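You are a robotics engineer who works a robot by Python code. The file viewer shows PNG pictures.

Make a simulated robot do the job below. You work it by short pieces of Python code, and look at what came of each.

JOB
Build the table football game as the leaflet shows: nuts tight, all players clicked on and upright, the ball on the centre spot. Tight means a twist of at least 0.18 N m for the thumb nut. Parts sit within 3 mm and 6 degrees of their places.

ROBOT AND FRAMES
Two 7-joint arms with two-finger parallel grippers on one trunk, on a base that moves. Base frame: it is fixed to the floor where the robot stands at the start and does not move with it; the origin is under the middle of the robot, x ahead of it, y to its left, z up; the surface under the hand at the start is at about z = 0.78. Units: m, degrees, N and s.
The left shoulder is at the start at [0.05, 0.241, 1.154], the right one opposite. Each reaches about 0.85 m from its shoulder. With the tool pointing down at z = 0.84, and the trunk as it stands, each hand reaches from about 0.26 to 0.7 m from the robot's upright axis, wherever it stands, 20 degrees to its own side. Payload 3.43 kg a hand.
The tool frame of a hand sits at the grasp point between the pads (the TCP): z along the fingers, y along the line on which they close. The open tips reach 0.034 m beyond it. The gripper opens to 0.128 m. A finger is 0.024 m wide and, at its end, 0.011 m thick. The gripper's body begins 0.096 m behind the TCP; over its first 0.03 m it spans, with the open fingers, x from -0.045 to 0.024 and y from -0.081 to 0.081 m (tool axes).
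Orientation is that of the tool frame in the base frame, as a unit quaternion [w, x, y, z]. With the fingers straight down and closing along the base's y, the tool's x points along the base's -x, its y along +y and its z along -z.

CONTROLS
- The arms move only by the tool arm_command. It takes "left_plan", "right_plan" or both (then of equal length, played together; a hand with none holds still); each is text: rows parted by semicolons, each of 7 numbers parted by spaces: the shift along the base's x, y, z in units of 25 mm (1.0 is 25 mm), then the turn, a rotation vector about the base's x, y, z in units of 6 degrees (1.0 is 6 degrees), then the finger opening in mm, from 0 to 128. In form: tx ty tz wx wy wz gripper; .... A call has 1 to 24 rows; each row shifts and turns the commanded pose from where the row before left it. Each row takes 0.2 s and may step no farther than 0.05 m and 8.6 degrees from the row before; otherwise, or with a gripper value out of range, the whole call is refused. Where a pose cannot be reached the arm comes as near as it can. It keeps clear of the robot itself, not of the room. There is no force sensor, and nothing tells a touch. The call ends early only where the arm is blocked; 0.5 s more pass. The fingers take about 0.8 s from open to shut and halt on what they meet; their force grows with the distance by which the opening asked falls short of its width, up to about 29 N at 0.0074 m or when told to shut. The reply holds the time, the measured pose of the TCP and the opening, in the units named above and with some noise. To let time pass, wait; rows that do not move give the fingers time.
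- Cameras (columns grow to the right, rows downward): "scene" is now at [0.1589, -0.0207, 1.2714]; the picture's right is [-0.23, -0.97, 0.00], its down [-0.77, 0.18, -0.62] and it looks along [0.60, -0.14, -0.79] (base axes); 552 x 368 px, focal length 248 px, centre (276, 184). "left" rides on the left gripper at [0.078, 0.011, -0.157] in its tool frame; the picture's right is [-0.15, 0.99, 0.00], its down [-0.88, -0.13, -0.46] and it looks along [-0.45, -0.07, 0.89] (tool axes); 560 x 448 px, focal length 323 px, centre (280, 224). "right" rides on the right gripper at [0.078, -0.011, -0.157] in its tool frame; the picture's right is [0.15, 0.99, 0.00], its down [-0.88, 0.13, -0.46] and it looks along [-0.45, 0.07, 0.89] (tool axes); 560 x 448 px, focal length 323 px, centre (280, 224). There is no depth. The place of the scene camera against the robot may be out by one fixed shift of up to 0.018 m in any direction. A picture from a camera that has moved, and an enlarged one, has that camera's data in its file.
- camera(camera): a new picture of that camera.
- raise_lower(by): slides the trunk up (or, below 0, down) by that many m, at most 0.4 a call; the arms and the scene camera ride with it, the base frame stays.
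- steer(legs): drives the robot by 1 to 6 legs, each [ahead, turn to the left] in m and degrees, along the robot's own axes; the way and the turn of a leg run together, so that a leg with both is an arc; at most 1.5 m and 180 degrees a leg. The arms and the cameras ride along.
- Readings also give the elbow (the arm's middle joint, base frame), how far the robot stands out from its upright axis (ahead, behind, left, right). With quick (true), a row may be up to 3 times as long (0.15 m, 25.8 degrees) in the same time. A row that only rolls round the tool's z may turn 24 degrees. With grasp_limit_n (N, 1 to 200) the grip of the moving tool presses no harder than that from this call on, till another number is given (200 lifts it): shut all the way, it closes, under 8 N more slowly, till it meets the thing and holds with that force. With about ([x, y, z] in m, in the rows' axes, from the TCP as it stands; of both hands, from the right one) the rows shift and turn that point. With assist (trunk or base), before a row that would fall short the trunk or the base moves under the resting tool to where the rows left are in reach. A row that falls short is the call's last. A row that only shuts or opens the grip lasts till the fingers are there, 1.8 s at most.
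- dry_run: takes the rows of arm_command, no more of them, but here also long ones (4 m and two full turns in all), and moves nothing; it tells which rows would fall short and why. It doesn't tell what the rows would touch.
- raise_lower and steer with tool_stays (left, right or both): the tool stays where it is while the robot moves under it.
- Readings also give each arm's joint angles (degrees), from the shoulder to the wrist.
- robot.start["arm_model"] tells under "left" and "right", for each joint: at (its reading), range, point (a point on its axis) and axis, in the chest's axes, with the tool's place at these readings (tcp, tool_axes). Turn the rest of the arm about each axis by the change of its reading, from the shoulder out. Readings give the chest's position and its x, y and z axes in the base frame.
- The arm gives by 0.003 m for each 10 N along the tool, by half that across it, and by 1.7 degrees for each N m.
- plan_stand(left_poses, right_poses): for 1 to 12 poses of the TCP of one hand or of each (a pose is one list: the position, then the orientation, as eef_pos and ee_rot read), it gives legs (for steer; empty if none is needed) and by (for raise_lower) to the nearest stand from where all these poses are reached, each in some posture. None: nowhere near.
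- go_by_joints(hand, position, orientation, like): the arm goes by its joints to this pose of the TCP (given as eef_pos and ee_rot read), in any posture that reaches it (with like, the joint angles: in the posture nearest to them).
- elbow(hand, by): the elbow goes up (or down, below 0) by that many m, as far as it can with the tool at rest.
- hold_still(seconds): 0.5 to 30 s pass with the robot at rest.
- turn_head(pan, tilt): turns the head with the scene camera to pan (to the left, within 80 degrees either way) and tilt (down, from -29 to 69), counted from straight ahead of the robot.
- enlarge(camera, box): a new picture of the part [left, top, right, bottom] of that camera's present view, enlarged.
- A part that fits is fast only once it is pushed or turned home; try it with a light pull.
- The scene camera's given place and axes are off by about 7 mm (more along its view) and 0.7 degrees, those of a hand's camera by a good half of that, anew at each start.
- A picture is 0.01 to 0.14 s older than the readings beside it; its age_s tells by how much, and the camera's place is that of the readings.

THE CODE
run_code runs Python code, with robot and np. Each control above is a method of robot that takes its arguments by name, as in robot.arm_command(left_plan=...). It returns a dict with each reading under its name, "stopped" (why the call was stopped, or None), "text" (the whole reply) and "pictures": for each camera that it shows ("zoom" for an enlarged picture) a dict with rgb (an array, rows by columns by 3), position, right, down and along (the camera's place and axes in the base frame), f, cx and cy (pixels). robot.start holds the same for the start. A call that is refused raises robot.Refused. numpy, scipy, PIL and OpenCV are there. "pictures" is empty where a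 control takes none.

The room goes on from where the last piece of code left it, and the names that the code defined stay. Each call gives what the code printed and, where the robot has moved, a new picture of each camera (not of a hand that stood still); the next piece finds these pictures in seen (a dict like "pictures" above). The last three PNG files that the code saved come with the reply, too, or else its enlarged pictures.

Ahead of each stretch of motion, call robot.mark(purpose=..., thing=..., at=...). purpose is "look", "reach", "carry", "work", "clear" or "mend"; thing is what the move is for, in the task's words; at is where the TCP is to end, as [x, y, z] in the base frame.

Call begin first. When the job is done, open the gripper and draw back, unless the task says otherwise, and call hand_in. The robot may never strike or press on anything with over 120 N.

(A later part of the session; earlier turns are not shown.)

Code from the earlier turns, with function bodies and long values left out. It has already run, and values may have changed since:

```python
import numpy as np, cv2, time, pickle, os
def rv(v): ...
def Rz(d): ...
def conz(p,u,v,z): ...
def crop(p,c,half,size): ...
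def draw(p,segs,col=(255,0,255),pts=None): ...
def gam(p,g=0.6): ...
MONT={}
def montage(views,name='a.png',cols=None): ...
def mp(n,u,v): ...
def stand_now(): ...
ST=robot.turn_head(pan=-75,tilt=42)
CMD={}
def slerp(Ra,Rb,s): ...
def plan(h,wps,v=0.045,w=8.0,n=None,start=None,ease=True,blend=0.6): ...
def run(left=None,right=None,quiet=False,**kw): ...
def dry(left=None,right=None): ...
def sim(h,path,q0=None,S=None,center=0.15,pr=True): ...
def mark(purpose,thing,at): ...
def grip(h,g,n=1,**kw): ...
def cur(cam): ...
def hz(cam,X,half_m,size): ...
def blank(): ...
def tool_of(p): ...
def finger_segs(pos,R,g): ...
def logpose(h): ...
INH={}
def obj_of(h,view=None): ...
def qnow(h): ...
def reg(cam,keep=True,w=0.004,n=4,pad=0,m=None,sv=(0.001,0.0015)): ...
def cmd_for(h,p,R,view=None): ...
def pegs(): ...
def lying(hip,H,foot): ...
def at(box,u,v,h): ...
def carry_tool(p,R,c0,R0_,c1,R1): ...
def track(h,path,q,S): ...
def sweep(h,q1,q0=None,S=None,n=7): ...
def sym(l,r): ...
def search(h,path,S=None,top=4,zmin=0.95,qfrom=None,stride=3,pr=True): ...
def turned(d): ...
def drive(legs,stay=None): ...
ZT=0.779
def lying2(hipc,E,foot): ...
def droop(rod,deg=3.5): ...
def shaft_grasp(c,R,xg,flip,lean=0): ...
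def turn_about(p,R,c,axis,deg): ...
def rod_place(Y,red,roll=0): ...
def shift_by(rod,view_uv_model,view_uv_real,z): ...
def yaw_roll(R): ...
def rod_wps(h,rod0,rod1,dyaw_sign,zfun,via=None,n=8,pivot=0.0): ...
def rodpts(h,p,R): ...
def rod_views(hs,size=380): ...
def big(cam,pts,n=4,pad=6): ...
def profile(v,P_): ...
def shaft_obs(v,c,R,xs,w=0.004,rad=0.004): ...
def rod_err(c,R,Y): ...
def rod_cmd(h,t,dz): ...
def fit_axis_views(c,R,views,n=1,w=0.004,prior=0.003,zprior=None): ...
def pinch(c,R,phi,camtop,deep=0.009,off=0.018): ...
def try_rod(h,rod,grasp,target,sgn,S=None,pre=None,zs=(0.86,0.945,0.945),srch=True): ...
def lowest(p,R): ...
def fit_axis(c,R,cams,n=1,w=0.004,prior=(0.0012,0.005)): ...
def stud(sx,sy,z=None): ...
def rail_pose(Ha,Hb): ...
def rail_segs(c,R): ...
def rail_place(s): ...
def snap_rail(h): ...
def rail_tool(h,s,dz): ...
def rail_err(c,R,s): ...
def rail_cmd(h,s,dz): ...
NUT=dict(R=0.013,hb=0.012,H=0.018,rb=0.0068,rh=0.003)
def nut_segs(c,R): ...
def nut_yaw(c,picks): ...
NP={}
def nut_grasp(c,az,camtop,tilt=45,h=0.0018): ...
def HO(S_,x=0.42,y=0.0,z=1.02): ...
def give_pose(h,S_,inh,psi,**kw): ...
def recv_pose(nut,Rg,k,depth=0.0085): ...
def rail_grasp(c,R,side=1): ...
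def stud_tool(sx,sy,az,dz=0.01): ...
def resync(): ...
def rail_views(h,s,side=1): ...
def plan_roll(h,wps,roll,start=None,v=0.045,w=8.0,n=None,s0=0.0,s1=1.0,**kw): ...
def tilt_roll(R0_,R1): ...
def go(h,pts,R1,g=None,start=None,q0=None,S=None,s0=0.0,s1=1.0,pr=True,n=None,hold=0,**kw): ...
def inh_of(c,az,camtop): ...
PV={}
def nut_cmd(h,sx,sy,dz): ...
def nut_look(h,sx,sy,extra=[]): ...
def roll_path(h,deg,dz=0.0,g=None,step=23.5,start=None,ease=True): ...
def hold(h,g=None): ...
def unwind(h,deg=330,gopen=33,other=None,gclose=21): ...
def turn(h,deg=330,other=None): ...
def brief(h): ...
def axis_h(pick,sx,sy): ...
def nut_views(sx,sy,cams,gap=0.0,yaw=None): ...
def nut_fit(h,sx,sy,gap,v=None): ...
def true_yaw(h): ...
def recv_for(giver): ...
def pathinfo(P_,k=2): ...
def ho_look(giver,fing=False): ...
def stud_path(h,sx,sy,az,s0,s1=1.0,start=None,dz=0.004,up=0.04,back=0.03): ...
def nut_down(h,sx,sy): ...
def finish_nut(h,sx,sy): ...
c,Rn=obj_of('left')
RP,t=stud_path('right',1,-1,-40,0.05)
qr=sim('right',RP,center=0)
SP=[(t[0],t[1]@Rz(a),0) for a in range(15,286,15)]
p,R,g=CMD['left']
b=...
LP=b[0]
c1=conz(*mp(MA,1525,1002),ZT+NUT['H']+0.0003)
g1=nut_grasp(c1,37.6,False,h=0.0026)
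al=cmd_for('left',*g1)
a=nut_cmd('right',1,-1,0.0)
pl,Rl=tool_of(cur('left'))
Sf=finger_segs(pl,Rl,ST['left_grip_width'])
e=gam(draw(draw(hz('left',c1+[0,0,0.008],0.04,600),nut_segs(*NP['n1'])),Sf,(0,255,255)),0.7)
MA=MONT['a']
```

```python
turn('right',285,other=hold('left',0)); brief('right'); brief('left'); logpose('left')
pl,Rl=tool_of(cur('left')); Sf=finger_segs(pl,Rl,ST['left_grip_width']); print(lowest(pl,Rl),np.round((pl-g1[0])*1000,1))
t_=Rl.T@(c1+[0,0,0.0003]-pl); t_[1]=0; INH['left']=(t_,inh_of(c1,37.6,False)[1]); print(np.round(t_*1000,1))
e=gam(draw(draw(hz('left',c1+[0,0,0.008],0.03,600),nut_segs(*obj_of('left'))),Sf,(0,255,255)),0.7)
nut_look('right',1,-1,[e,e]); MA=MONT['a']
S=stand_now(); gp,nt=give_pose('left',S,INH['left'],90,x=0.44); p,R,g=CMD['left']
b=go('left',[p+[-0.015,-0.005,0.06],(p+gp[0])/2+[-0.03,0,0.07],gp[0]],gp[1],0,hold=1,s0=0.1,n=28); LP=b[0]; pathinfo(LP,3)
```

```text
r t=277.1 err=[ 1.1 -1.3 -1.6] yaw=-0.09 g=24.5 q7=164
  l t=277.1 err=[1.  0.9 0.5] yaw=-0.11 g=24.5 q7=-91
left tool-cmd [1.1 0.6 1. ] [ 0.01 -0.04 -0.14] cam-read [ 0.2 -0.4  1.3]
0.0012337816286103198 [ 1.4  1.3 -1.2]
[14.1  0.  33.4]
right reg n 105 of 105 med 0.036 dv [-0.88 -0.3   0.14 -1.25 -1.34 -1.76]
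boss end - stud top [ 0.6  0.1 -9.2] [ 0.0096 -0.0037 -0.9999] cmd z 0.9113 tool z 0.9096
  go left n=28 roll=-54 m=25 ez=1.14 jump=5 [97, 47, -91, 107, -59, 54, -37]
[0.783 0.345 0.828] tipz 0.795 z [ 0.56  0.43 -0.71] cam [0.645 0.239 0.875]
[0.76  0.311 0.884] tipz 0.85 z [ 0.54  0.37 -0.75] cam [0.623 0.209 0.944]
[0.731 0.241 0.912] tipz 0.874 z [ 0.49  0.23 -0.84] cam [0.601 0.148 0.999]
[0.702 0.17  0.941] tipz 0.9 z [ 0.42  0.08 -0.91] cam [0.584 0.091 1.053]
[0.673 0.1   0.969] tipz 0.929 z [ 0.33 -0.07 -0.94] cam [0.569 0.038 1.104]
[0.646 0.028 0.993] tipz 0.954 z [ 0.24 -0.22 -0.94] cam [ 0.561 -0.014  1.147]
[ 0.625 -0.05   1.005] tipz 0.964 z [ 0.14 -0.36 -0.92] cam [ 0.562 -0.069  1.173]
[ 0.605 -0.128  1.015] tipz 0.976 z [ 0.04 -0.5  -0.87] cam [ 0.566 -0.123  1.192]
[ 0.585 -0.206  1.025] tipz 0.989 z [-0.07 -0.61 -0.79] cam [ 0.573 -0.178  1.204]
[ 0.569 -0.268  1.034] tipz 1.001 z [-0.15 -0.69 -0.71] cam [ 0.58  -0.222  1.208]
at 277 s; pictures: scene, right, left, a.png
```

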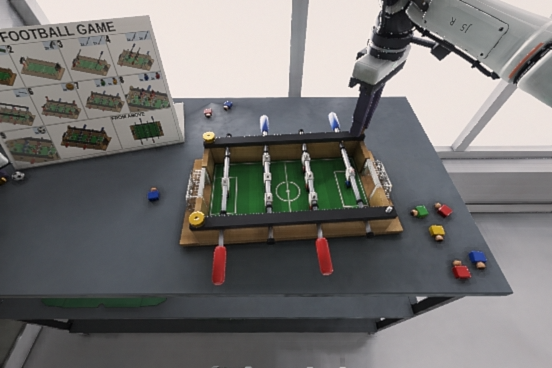

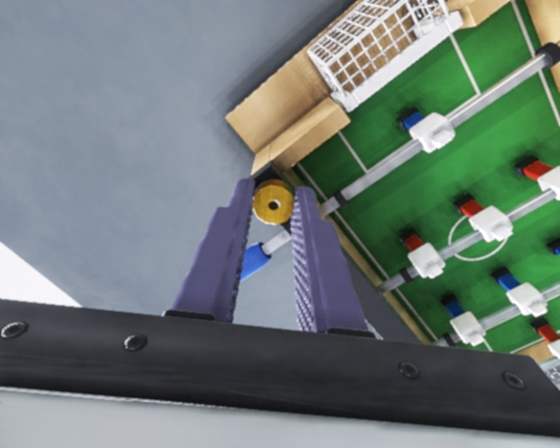

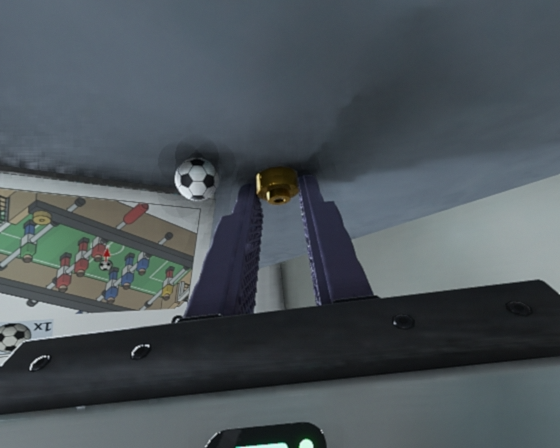

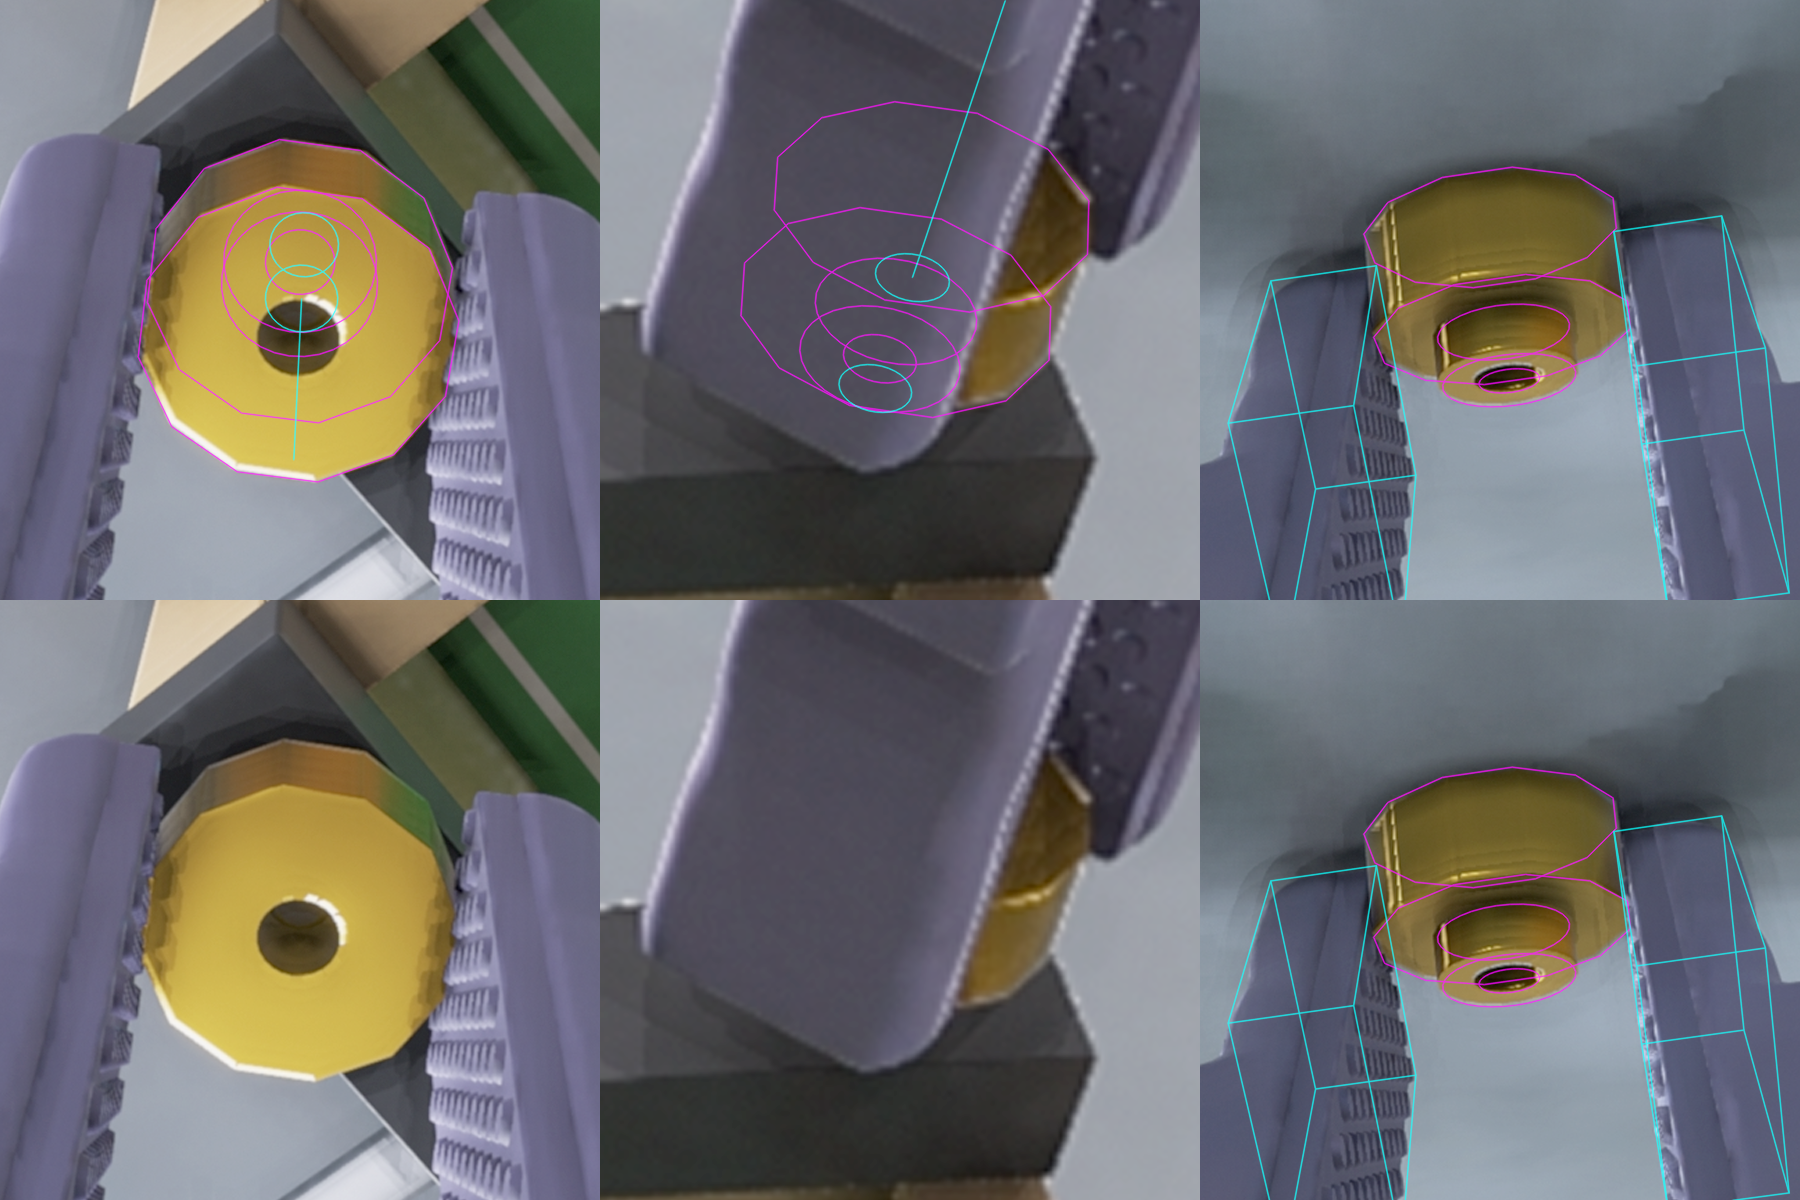

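```python
unwind('right',gclose=0,other=LP[:14]); turn('right',other=LP[14:]); brief('right')
for k in range(2):
    unwind('right',gclose=0); turn('right'); brief('right')
reg('right',keep=False); y=nut_fit('right',1,-1,0.0009)
unwind('right',gclose=0); turn('right',285); brief('right')
reg('right',keep=False); logpose('right'); y=nut_fit('right',1,-1,0.0)
nut_views(1,-1,['right','scene'],0.0,y)
```

```text
r t=285.0 err=[-0.1 -1.9 -3.1] yaw=-0.20 g=24.4 q7=164
  r t=293.0 err=[ 0.4 -3.  -1.8] yaw=0.06 g=24.4 q7=164
  r t=301.2 err=[ 1.  -2.9 -2.1] yaw=0.17 g=24.4 q7=164
right reg n 112 of 112 med 0.028 dv [-1.4   0.2  -0.49 -1.03 -1.56 -0.15]
  nut flats against fingers -0.1 deg (ccw +), off 0.04,-0.15 R 13.00 score 30.7
  r t=308.7 err=[ 0.3 -0.9 -0.5] yaw=0.59 g=24.5 q7=119
right reg n 52 of 52 med 0.018 dv [-0.51 -0.97 -0.98 -0.36 -0.68  1.31]
right tool-cmd [ 0.9 -1.  -1.5] [-0.28  0.09  0.58] cam-read [1.9 1.7 0. ]
  nut flats against fingers 1.7 deg (ccw +), off 0.17,-0.14 R 13.05 score 29.8
at 309 s; pictures: scene, right, left, a.png
```

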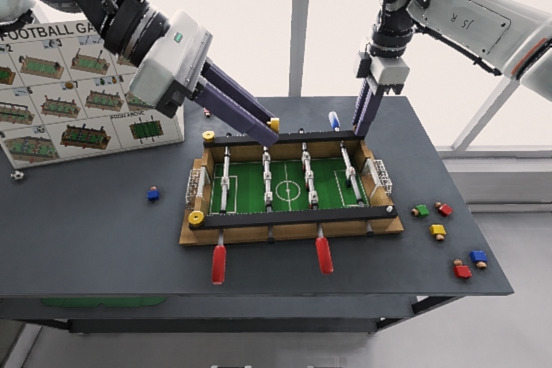

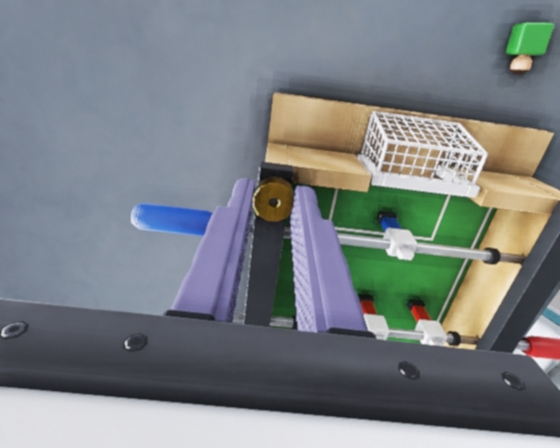

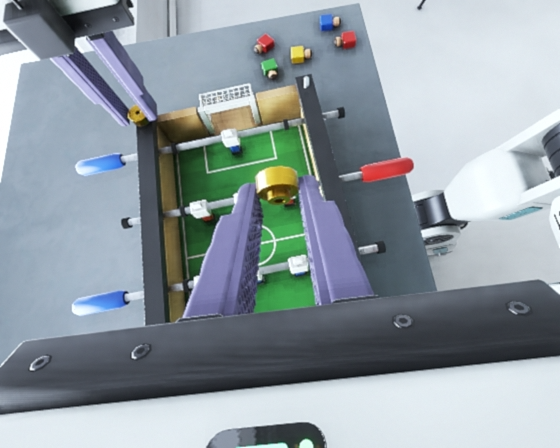

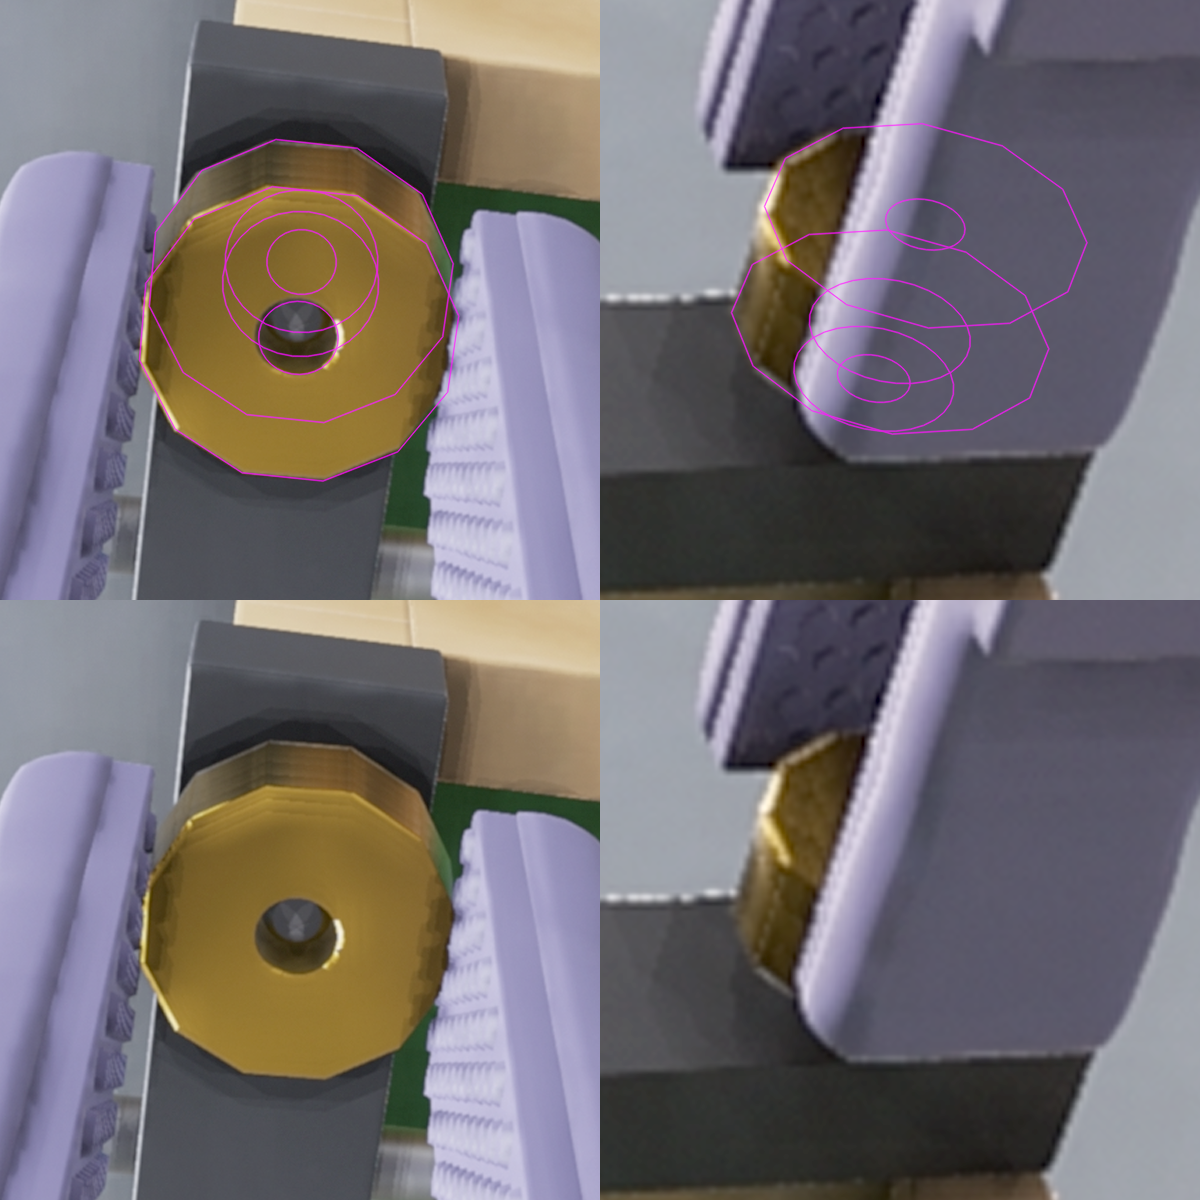

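```python
y0=y; run(right=roll_path('right',22,step=11,ease=False),quiet=True); brief('right')
reg('right',keep=False); logpose('right'); y=nut_fit('right',1,-1,0.0); print('nut turned',(y0-y+5)%30-5); blank()
```

```text
r t=309.5 err=[ 0.6 -1.  -0.5] yaw=0.57 g=24.7 q7=141
right reg n 88 of 89 med 0.026 dv [-0.32 -1.41 -0.47  0.18 -1.64  3.55]
right tool-cmd [ 1.1 -0.9 -1.4] [-0.23 -0.01  0.75] cam-read [ 1.8  2.8 -0.9]
  nut flats against fingers 4.1 deg (ccw +), off 0.07,-0.03 R 13.03 score 30.2
nut turned 19.37556701104512
at 309 s; pictures: scene, right, z.png
```

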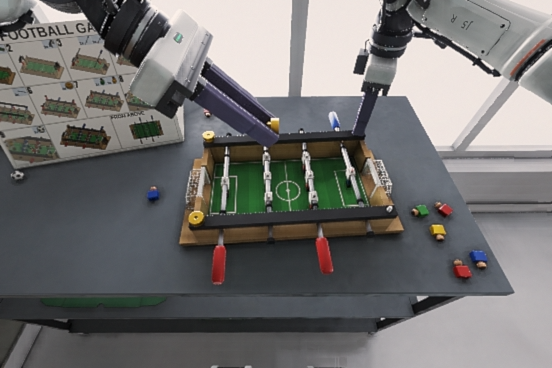

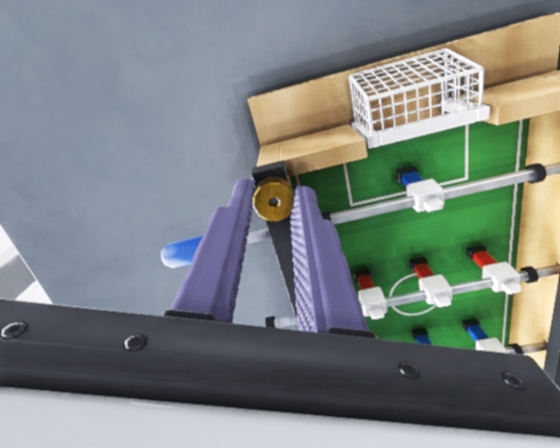

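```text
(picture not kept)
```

```python
finish_nut('right',1,-1)
m=reg('scene',keep=False); cur('scene').pop('dv',None)
reg('left',keep=False); r=recv_for('left'); print(np.round(r[0],4),np.round(r[1].T,2))
p,R,g=CMD['right']
b=go('right',[p+[0,0,0.035],r[0]-r[1][:,2]*0.10+[0.02,0,0]],r[1],42,hold=1,s0=0.03); 
RP=b[0]; RP=RP[:-1]+plan('right',[(RP[-1][0],r[1],42),(r[0]-r[1][:,2]*0.025,r[1],42)],start=RP[-2],ease=True)
qr=sim('right',RP,center=0); pathinfo(RP,3)
for az in (-10,-20,-30):
    P3,t=stud_path('right',-1,-1,az,0.05,start=[r[0],r[1],0]); m,qs,ez,jump=track('right',P3,qr,stand_now()); print(az,len(P3),round(m),np.round(qs[-1]))
dry(right=RP); blank()
```

```text
right reg n 92 of 92 med 0.024 dv [-1.35 -0.57 -0.7  -0.97 -4.19 -0.74]
spring back 0.91 -> N m 0.54 [-0.1  0.1  0.   0.4  0.   0.1  0.9]
scene reg n 228 of 228 med 0.06 dv [ 0.1  -0.23 -0.09 -0.06 -0.08  0.6 ]
left reg n 116 of 116 med 0.073 dv [ 0.55  0.21 -0.08 -1.25 -0.29 -0.98]
[ 0.556  -0.3244  1.0223] [[ 0.98 -0.22 -0.  ]
 [-0.   -0.   -1.  ]
 [ 0.22  0.98 -0.  ]]
  go right n=19 roll=-109 m=17 ez=0.96 jump=9 [28, 41, -22, 94, -48, 71, 16]
sim right n=22 end=[27, 37, -27, 102, -55, 61, 21] margin=17@1 err=0.0 jump=9 elbz=0.94
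[ 0.686 -0.518  0.929] tipz 0.895 z [ 0.    0.01 -1.  ] cam [ 0.639 -0.596  1.085]
[ 0.667 -0.504  0.957] tipz 0.921 z [ 0.05  0.22 -0.97] cam [ 0.64  -0.625  1.089]
[ 0.643 -0.487  0.971] tipz 0.933 z [ 0.11  0.48 -0.87] cam [ 0.638 -0.641  1.066]
[ 0.62  -0.47   0.984] tipz 0.945 z [ 0.16  0.69 -0.7 ] cam [ 0.638 -0.64   1.044]
[ 0.596 -0.453  0.998] tipz 0.961 z [ 0.19  0.85 -0.48] cam [ 0.634 -0.627  1.03 ]
[ 0.573 -0.436  1.012] tipz 0.982 z [ 0.21  0.95 -0.22] cam [ 0.623 -0.609  1.024]
[ 0.555 -0.417  1.022] tipz 1.001 z [ 0.22  0.98 -0.01] cam [ 0.608 -0.59   1.023]
[ 0.55  -0.349  1.022] tipz 1.002 z [ 0.22  0.98 -0.  ] cam [ 0.604 -0.522  1.023]
-10 27 3 [  59.   44.  -53.  118. -104.  112. -118.]
-20 26 3 [  59.   44.  -53.  118. -104.  112. -108.]
-30 25 3 [  59.   44.  -54.  118. -104.  112.  -98.]
DRY every row is in reach
at 311 s; pictures: scene, right, z.png
```

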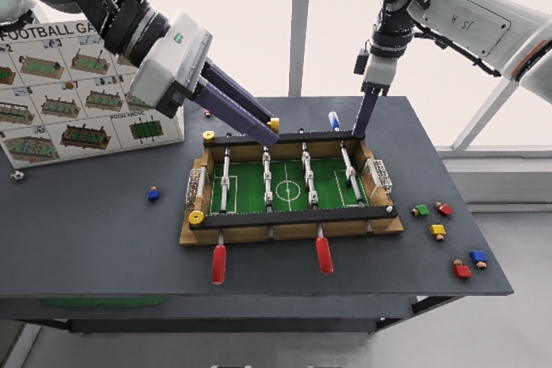

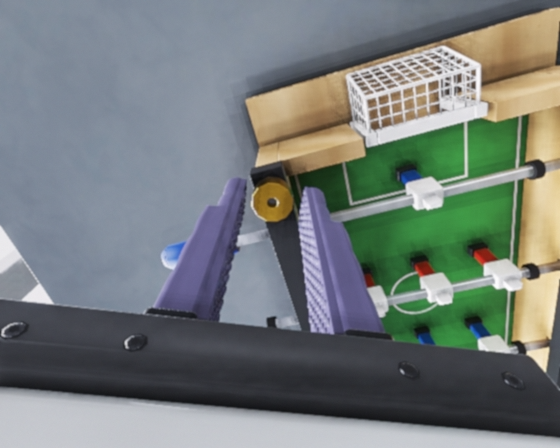

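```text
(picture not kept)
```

```python
S=stand_now(); Rt,roll=tilt_roll(R,r[1]); res=[]
for dx in (-0.06,0,0.06):
  for dy in (-0.04,0.02):
    for f in (0.4,0.7):
      for lean in (-30,-15,0,15,30):
        Rm_=rv(Rz(S[2])[:,1]*np.radians(-lean))@slerp(R,Rt,f); pre=r[0]-r[1][:,2]*0.08
        wps=[(p+[0,0,0.035],R,42),((p+pre)/2+[dx,dy,0.03],Rm_,42),(pre,Rt,42)]
        P_=plan_roll('right',wps,roll,s0=0.03); m,qs,ez,jump=track('right',P_,qnow('right'),S)
        if m>0: res.append((len(P_),dx,dy,f,lean,round(m),np.round(qs[-1]).astype(int).tolist(),round(ez,2),round(jump)))
res.sort(key=lambda x:x[0]+abs(x[6][2]+55)*0.3)
for x in res[:10]: print(x)
```

```text
(20, -0.06, -0.04, 0.4, 15, 17, [28, 47, -30, 100, -42, 63, 12], np.float64(0.98), 9)
(22, -0.06, -0.04, 0.4, 30, 17, [31, 51, -35, 100, -37, 60, 9], np.float64(0.99), 10)
(19, -0.06, -0.04, 0.7, 0, 17, [26, 44, -25, 100, -46, 66, 16], np.float64(0.96), 9)
(19, -0.06, -0.04, 0.4, 0, 16, [26, 44, -24, 100, -46, 66, 16], np.float64(0.96), 9)
(22, -0.06, 0.02, 0.4, 30, 17, [30, 50, -34, 100, -38, 61, 10], np.float64(0.99), 10)
(20, -0.06, 0.02, 0.4, 15, 17, [27, 46, -27, 100, -43, 64, 14], np.float64(0.97), 10)
(20, 0, -0.04, 0.4, 15, 17, [27, 45, -27, 100, -44, 64, 14], np.float64(0.97), 8)
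(19, -0.06, 0.02, 0.7, 0, 17, [25, 43, -23, 100, -48, 67, 17], np.float64(0.96), 9)
(19, -0.06, 0.02, 0.4, 0, 16, [25, 42, -22, 100, -48, 67, 17], np.float64(0.96), 10)
(19, 0, -0.04, 0.4, 0, 17, [25, 42, -22, 100, -48, 67, 17], np.float64(0.96), 9)
at 311 s; pictures: none, as the robot has not moved
```

```python
Rm_=rv(Rz(S[2])[:,1]*np.radians(-22))@slerp(R,Rt,0.4); pre=r[0]-r[1][:,2]*0.08
RP=plan_roll('right',[(p+[0,0,0.035],R,42),((p+pre)/2+[-0.06,-0.04,0.03],Rm_,42),(pre,Rt,42)],roll,s0=0.03)
RP=RP[:-1]+plan('right',[(RP[-1][0],r[1],42),(r[0]-r[1][:,2]*0.025,r[1],42)],start=RP[-2],ease=True)
qr=sim('right',RP,center=0); pathinfo(RP,3)
assert min(lowest(x[0],x[1]) for x in RP[2:])+ZT>0.90
mark('reach','thumb nut',r[0]); run(right=RP)
reg('left',keep=False); ho_look('left')
```

```text
sim right n=23 end=[33, 43, -37, 102, -45, 55, 15] margin=17@1 err=0.1 jump=9 elbz=0.97
[ 0.686 -0.518  0.929] tipz 0.895 z [ 0.    0.01 -1.  ] cam [ 0.638 -0.596  1.085]
[ 0.645 -0.513  0.962] tipz 0.924 z [ 0.15  0.17 -0.97] cam [ 0.603 -0.625  1.097]
[ 0.594 -0.506  0.981] tipz 0.94 z [ 0.31  0.36 -0.88] cam [ 0.561 -0.647  1.09 ]
[ 0.554 -0.495  0.998] tipz 0.957 z [ 0.41  0.55 -0.73] cam [ 0.535 -0.653  1.083]
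[ 0.548 -0.469  1.005] tipz 0.967 z [ 0.36  0.74 -0.57] cam [ 0.557 -0.639  1.065]
[ 0.544 -0.442  1.012] tipz 0.979 z [ 0.3   0.88 -0.36] cam [ 0.577 -0.617  1.046]
[ 0.54  -0.415  1.019] tipz 0.994 z [ 0.24  0.96 -0.12] cam [ 0.589 -0.589  1.03 ]
[ 0.547 -0.362  1.022] tipz 1.002 z [ 0.22  0.98 -0.  ] cam [ 0.601 -0.535  1.023]
l p=[ 0.5691 -0.2677  1.0362] err=[-0.4  0.5  2.5] rot=[-0.09  0.11 -0.12] g=24.5 q=[97, 47, -90, 107, -58, 56, -37] elb=[0.5  0.18 1.18]
r p=[ 0.55   -0.3497  1.0222] err=[-0.5 -0.9 -0.1] rot=[-0.21  0.16  0.03] g=41.6 q=[33, 43, -36, 103, -46, 55, 17] elb=[ 0.22 -0.68  0.97]
t 315.8 stand [  0.1319  -0.2063 -12.5742   1.1515] stopped None
left reg n 104 of 104 med 0.067 dv [ 0.55  0.19 -0.15 -0.98 -0.87 -0.95]
nut in receiver [ 1.1 -0.2 50.9] [ 0.001 -0.005  1.   ]
at 316 s; pictures: scene, right, a.png
```

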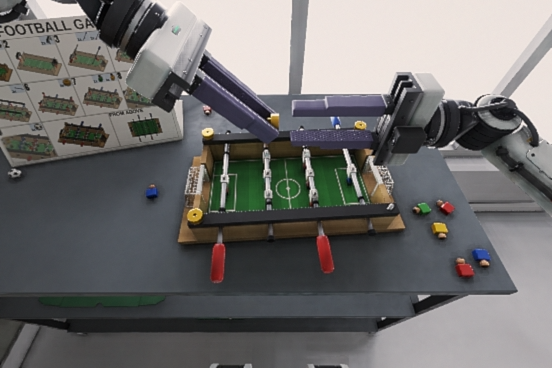

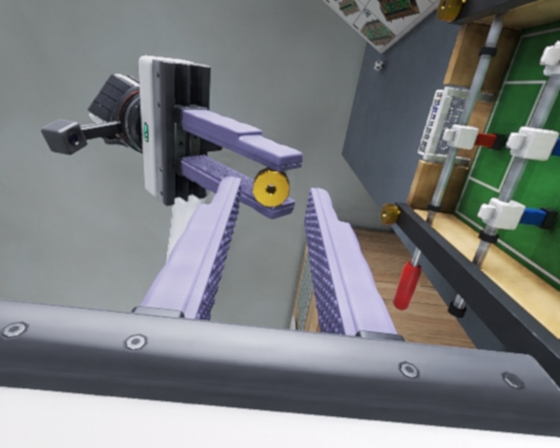

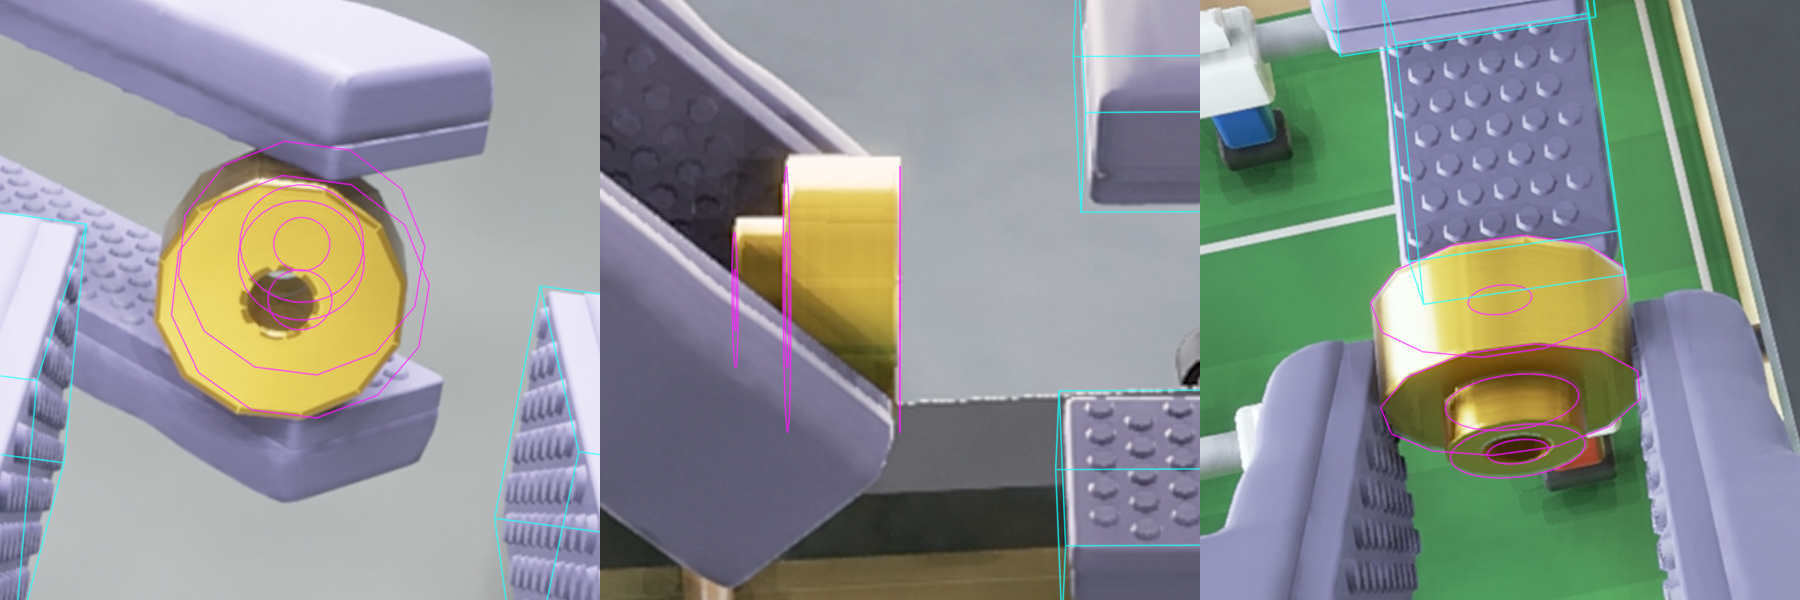

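```python
p,R,g=CMD['right']; d=R@[0.0009,-0.0018,0.0258]
run(right=plan('right',[(p+d,R,42)],n=3),quiet=True)
reg('left',keep=False); ho_look('left')
```

```text
left reg n 99 of 99 med 0.061 dv [ 0.34  0.12 -0.27 -0.82 -1.26 -0.93]
nut in receiver [-0.4  1.4 24.7] [-0.    -0.005  1.   ]
at 317 s; pictures: scene, right, a.png
```

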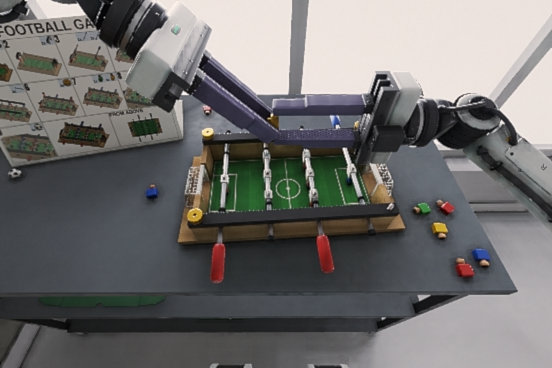

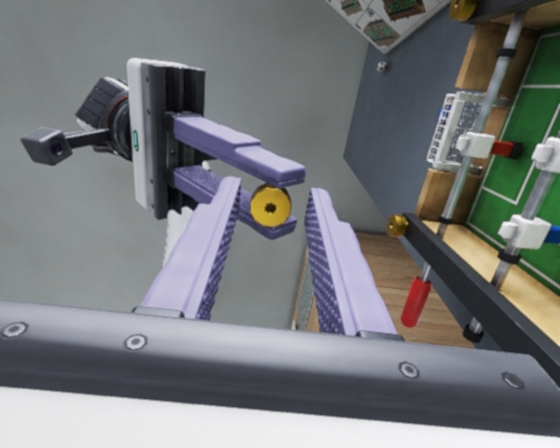

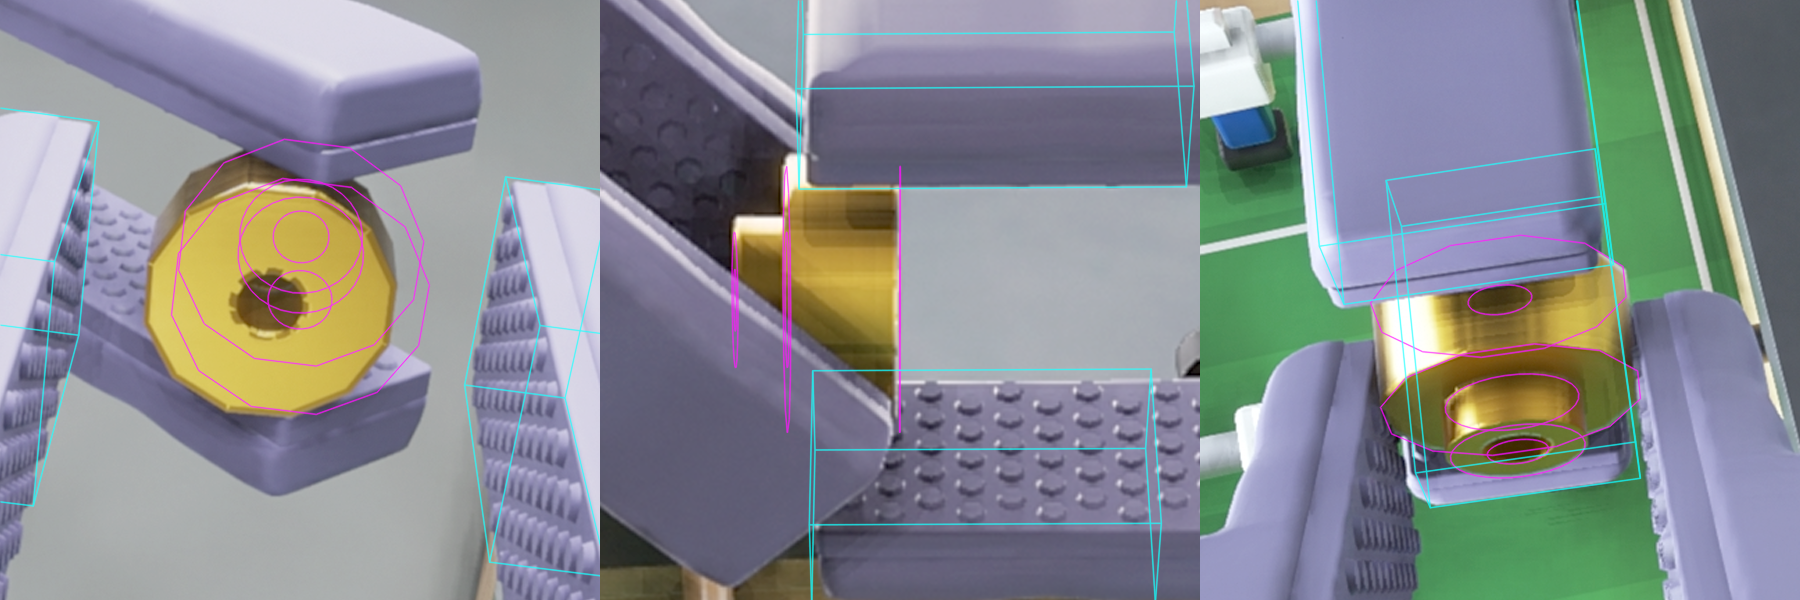

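```python
grip('right',0)
c,Rn=obj_of('left'); pl,Rl=tool_of(cur('right')); INH['right']=(np.array([-0.0007,0,0.0254]),Rl.T@Rn)
P0=dict(green=[0.492,-0.597,0.787],red2=[0.487,-0.648,0.787],yellow=[0.438,-0.607,0.787],blue3=[0.37,-0.65,0.787],red3=[0.365,-0.603,0.787],blue1=[0.67,-0.023,0.787],redB=[0.947,-0.163,0.787],blueB=[0.971,-0.224,0.787])
montage([gam(PV['near_R'][n],0.7) for n in ('green','yellow','blue3','red3')]+[gam(v,0.7) for v in PV['far_L']],'a.png',2); MA=MONT['a']
```

```text
l p=[ 0.5691 -0.2676  1.0358] err=[-0.4  0.6  2.1] rot=[-0.06  0.14 -0.04] g=24.5 q=[97, 47, -90, 107, -58, 56, -37] elb=[0.5  0.18 1.18]
r p=[ 0.5578 -0.3239  1.0233] err=[ 0.8 -0.1 -0.8] rot=[-0.21  0.16  0.03] g=24.6 q=[35, 40, -39, 103, -49, 52, 19] elb=[ 0.24 -0.67  0.96]
t 317.6 stand [  0.1318  -0.2063 -12.5686   1.1515] stopped None
at 318 s; pictures: scene, right
```

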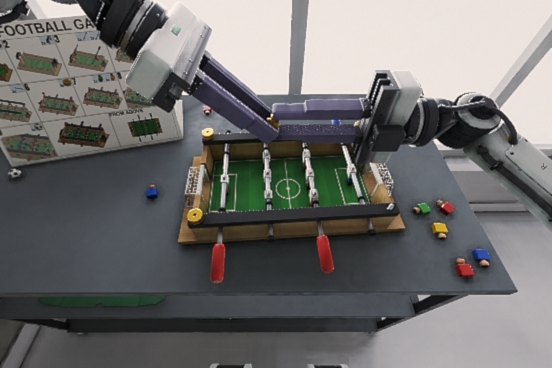

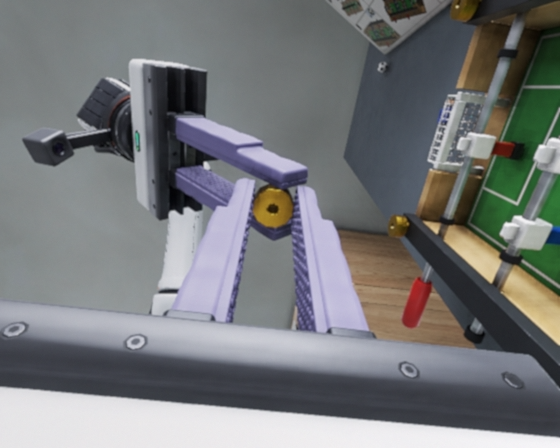

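```python
def half(v,s=600): return crop(v,(v['rgb'].shape[1]/2,v['rgb'].shape[0]/2),v['rgb'].shape[1]/2,s)
montage([gam(half(v),0.7) for v in [PV['near_R'][n] for n in ('green','yellow','blue3','red3')]+PV['far_L']],'a.png',3); MA=MONT['a']
montage([gam(hz('scene',P0[n],0.028,450),0.7) for n in P0],'b.png',4); MB=MONT['b']
```

```text
at 318 s; pictures: a.png, b.png
```

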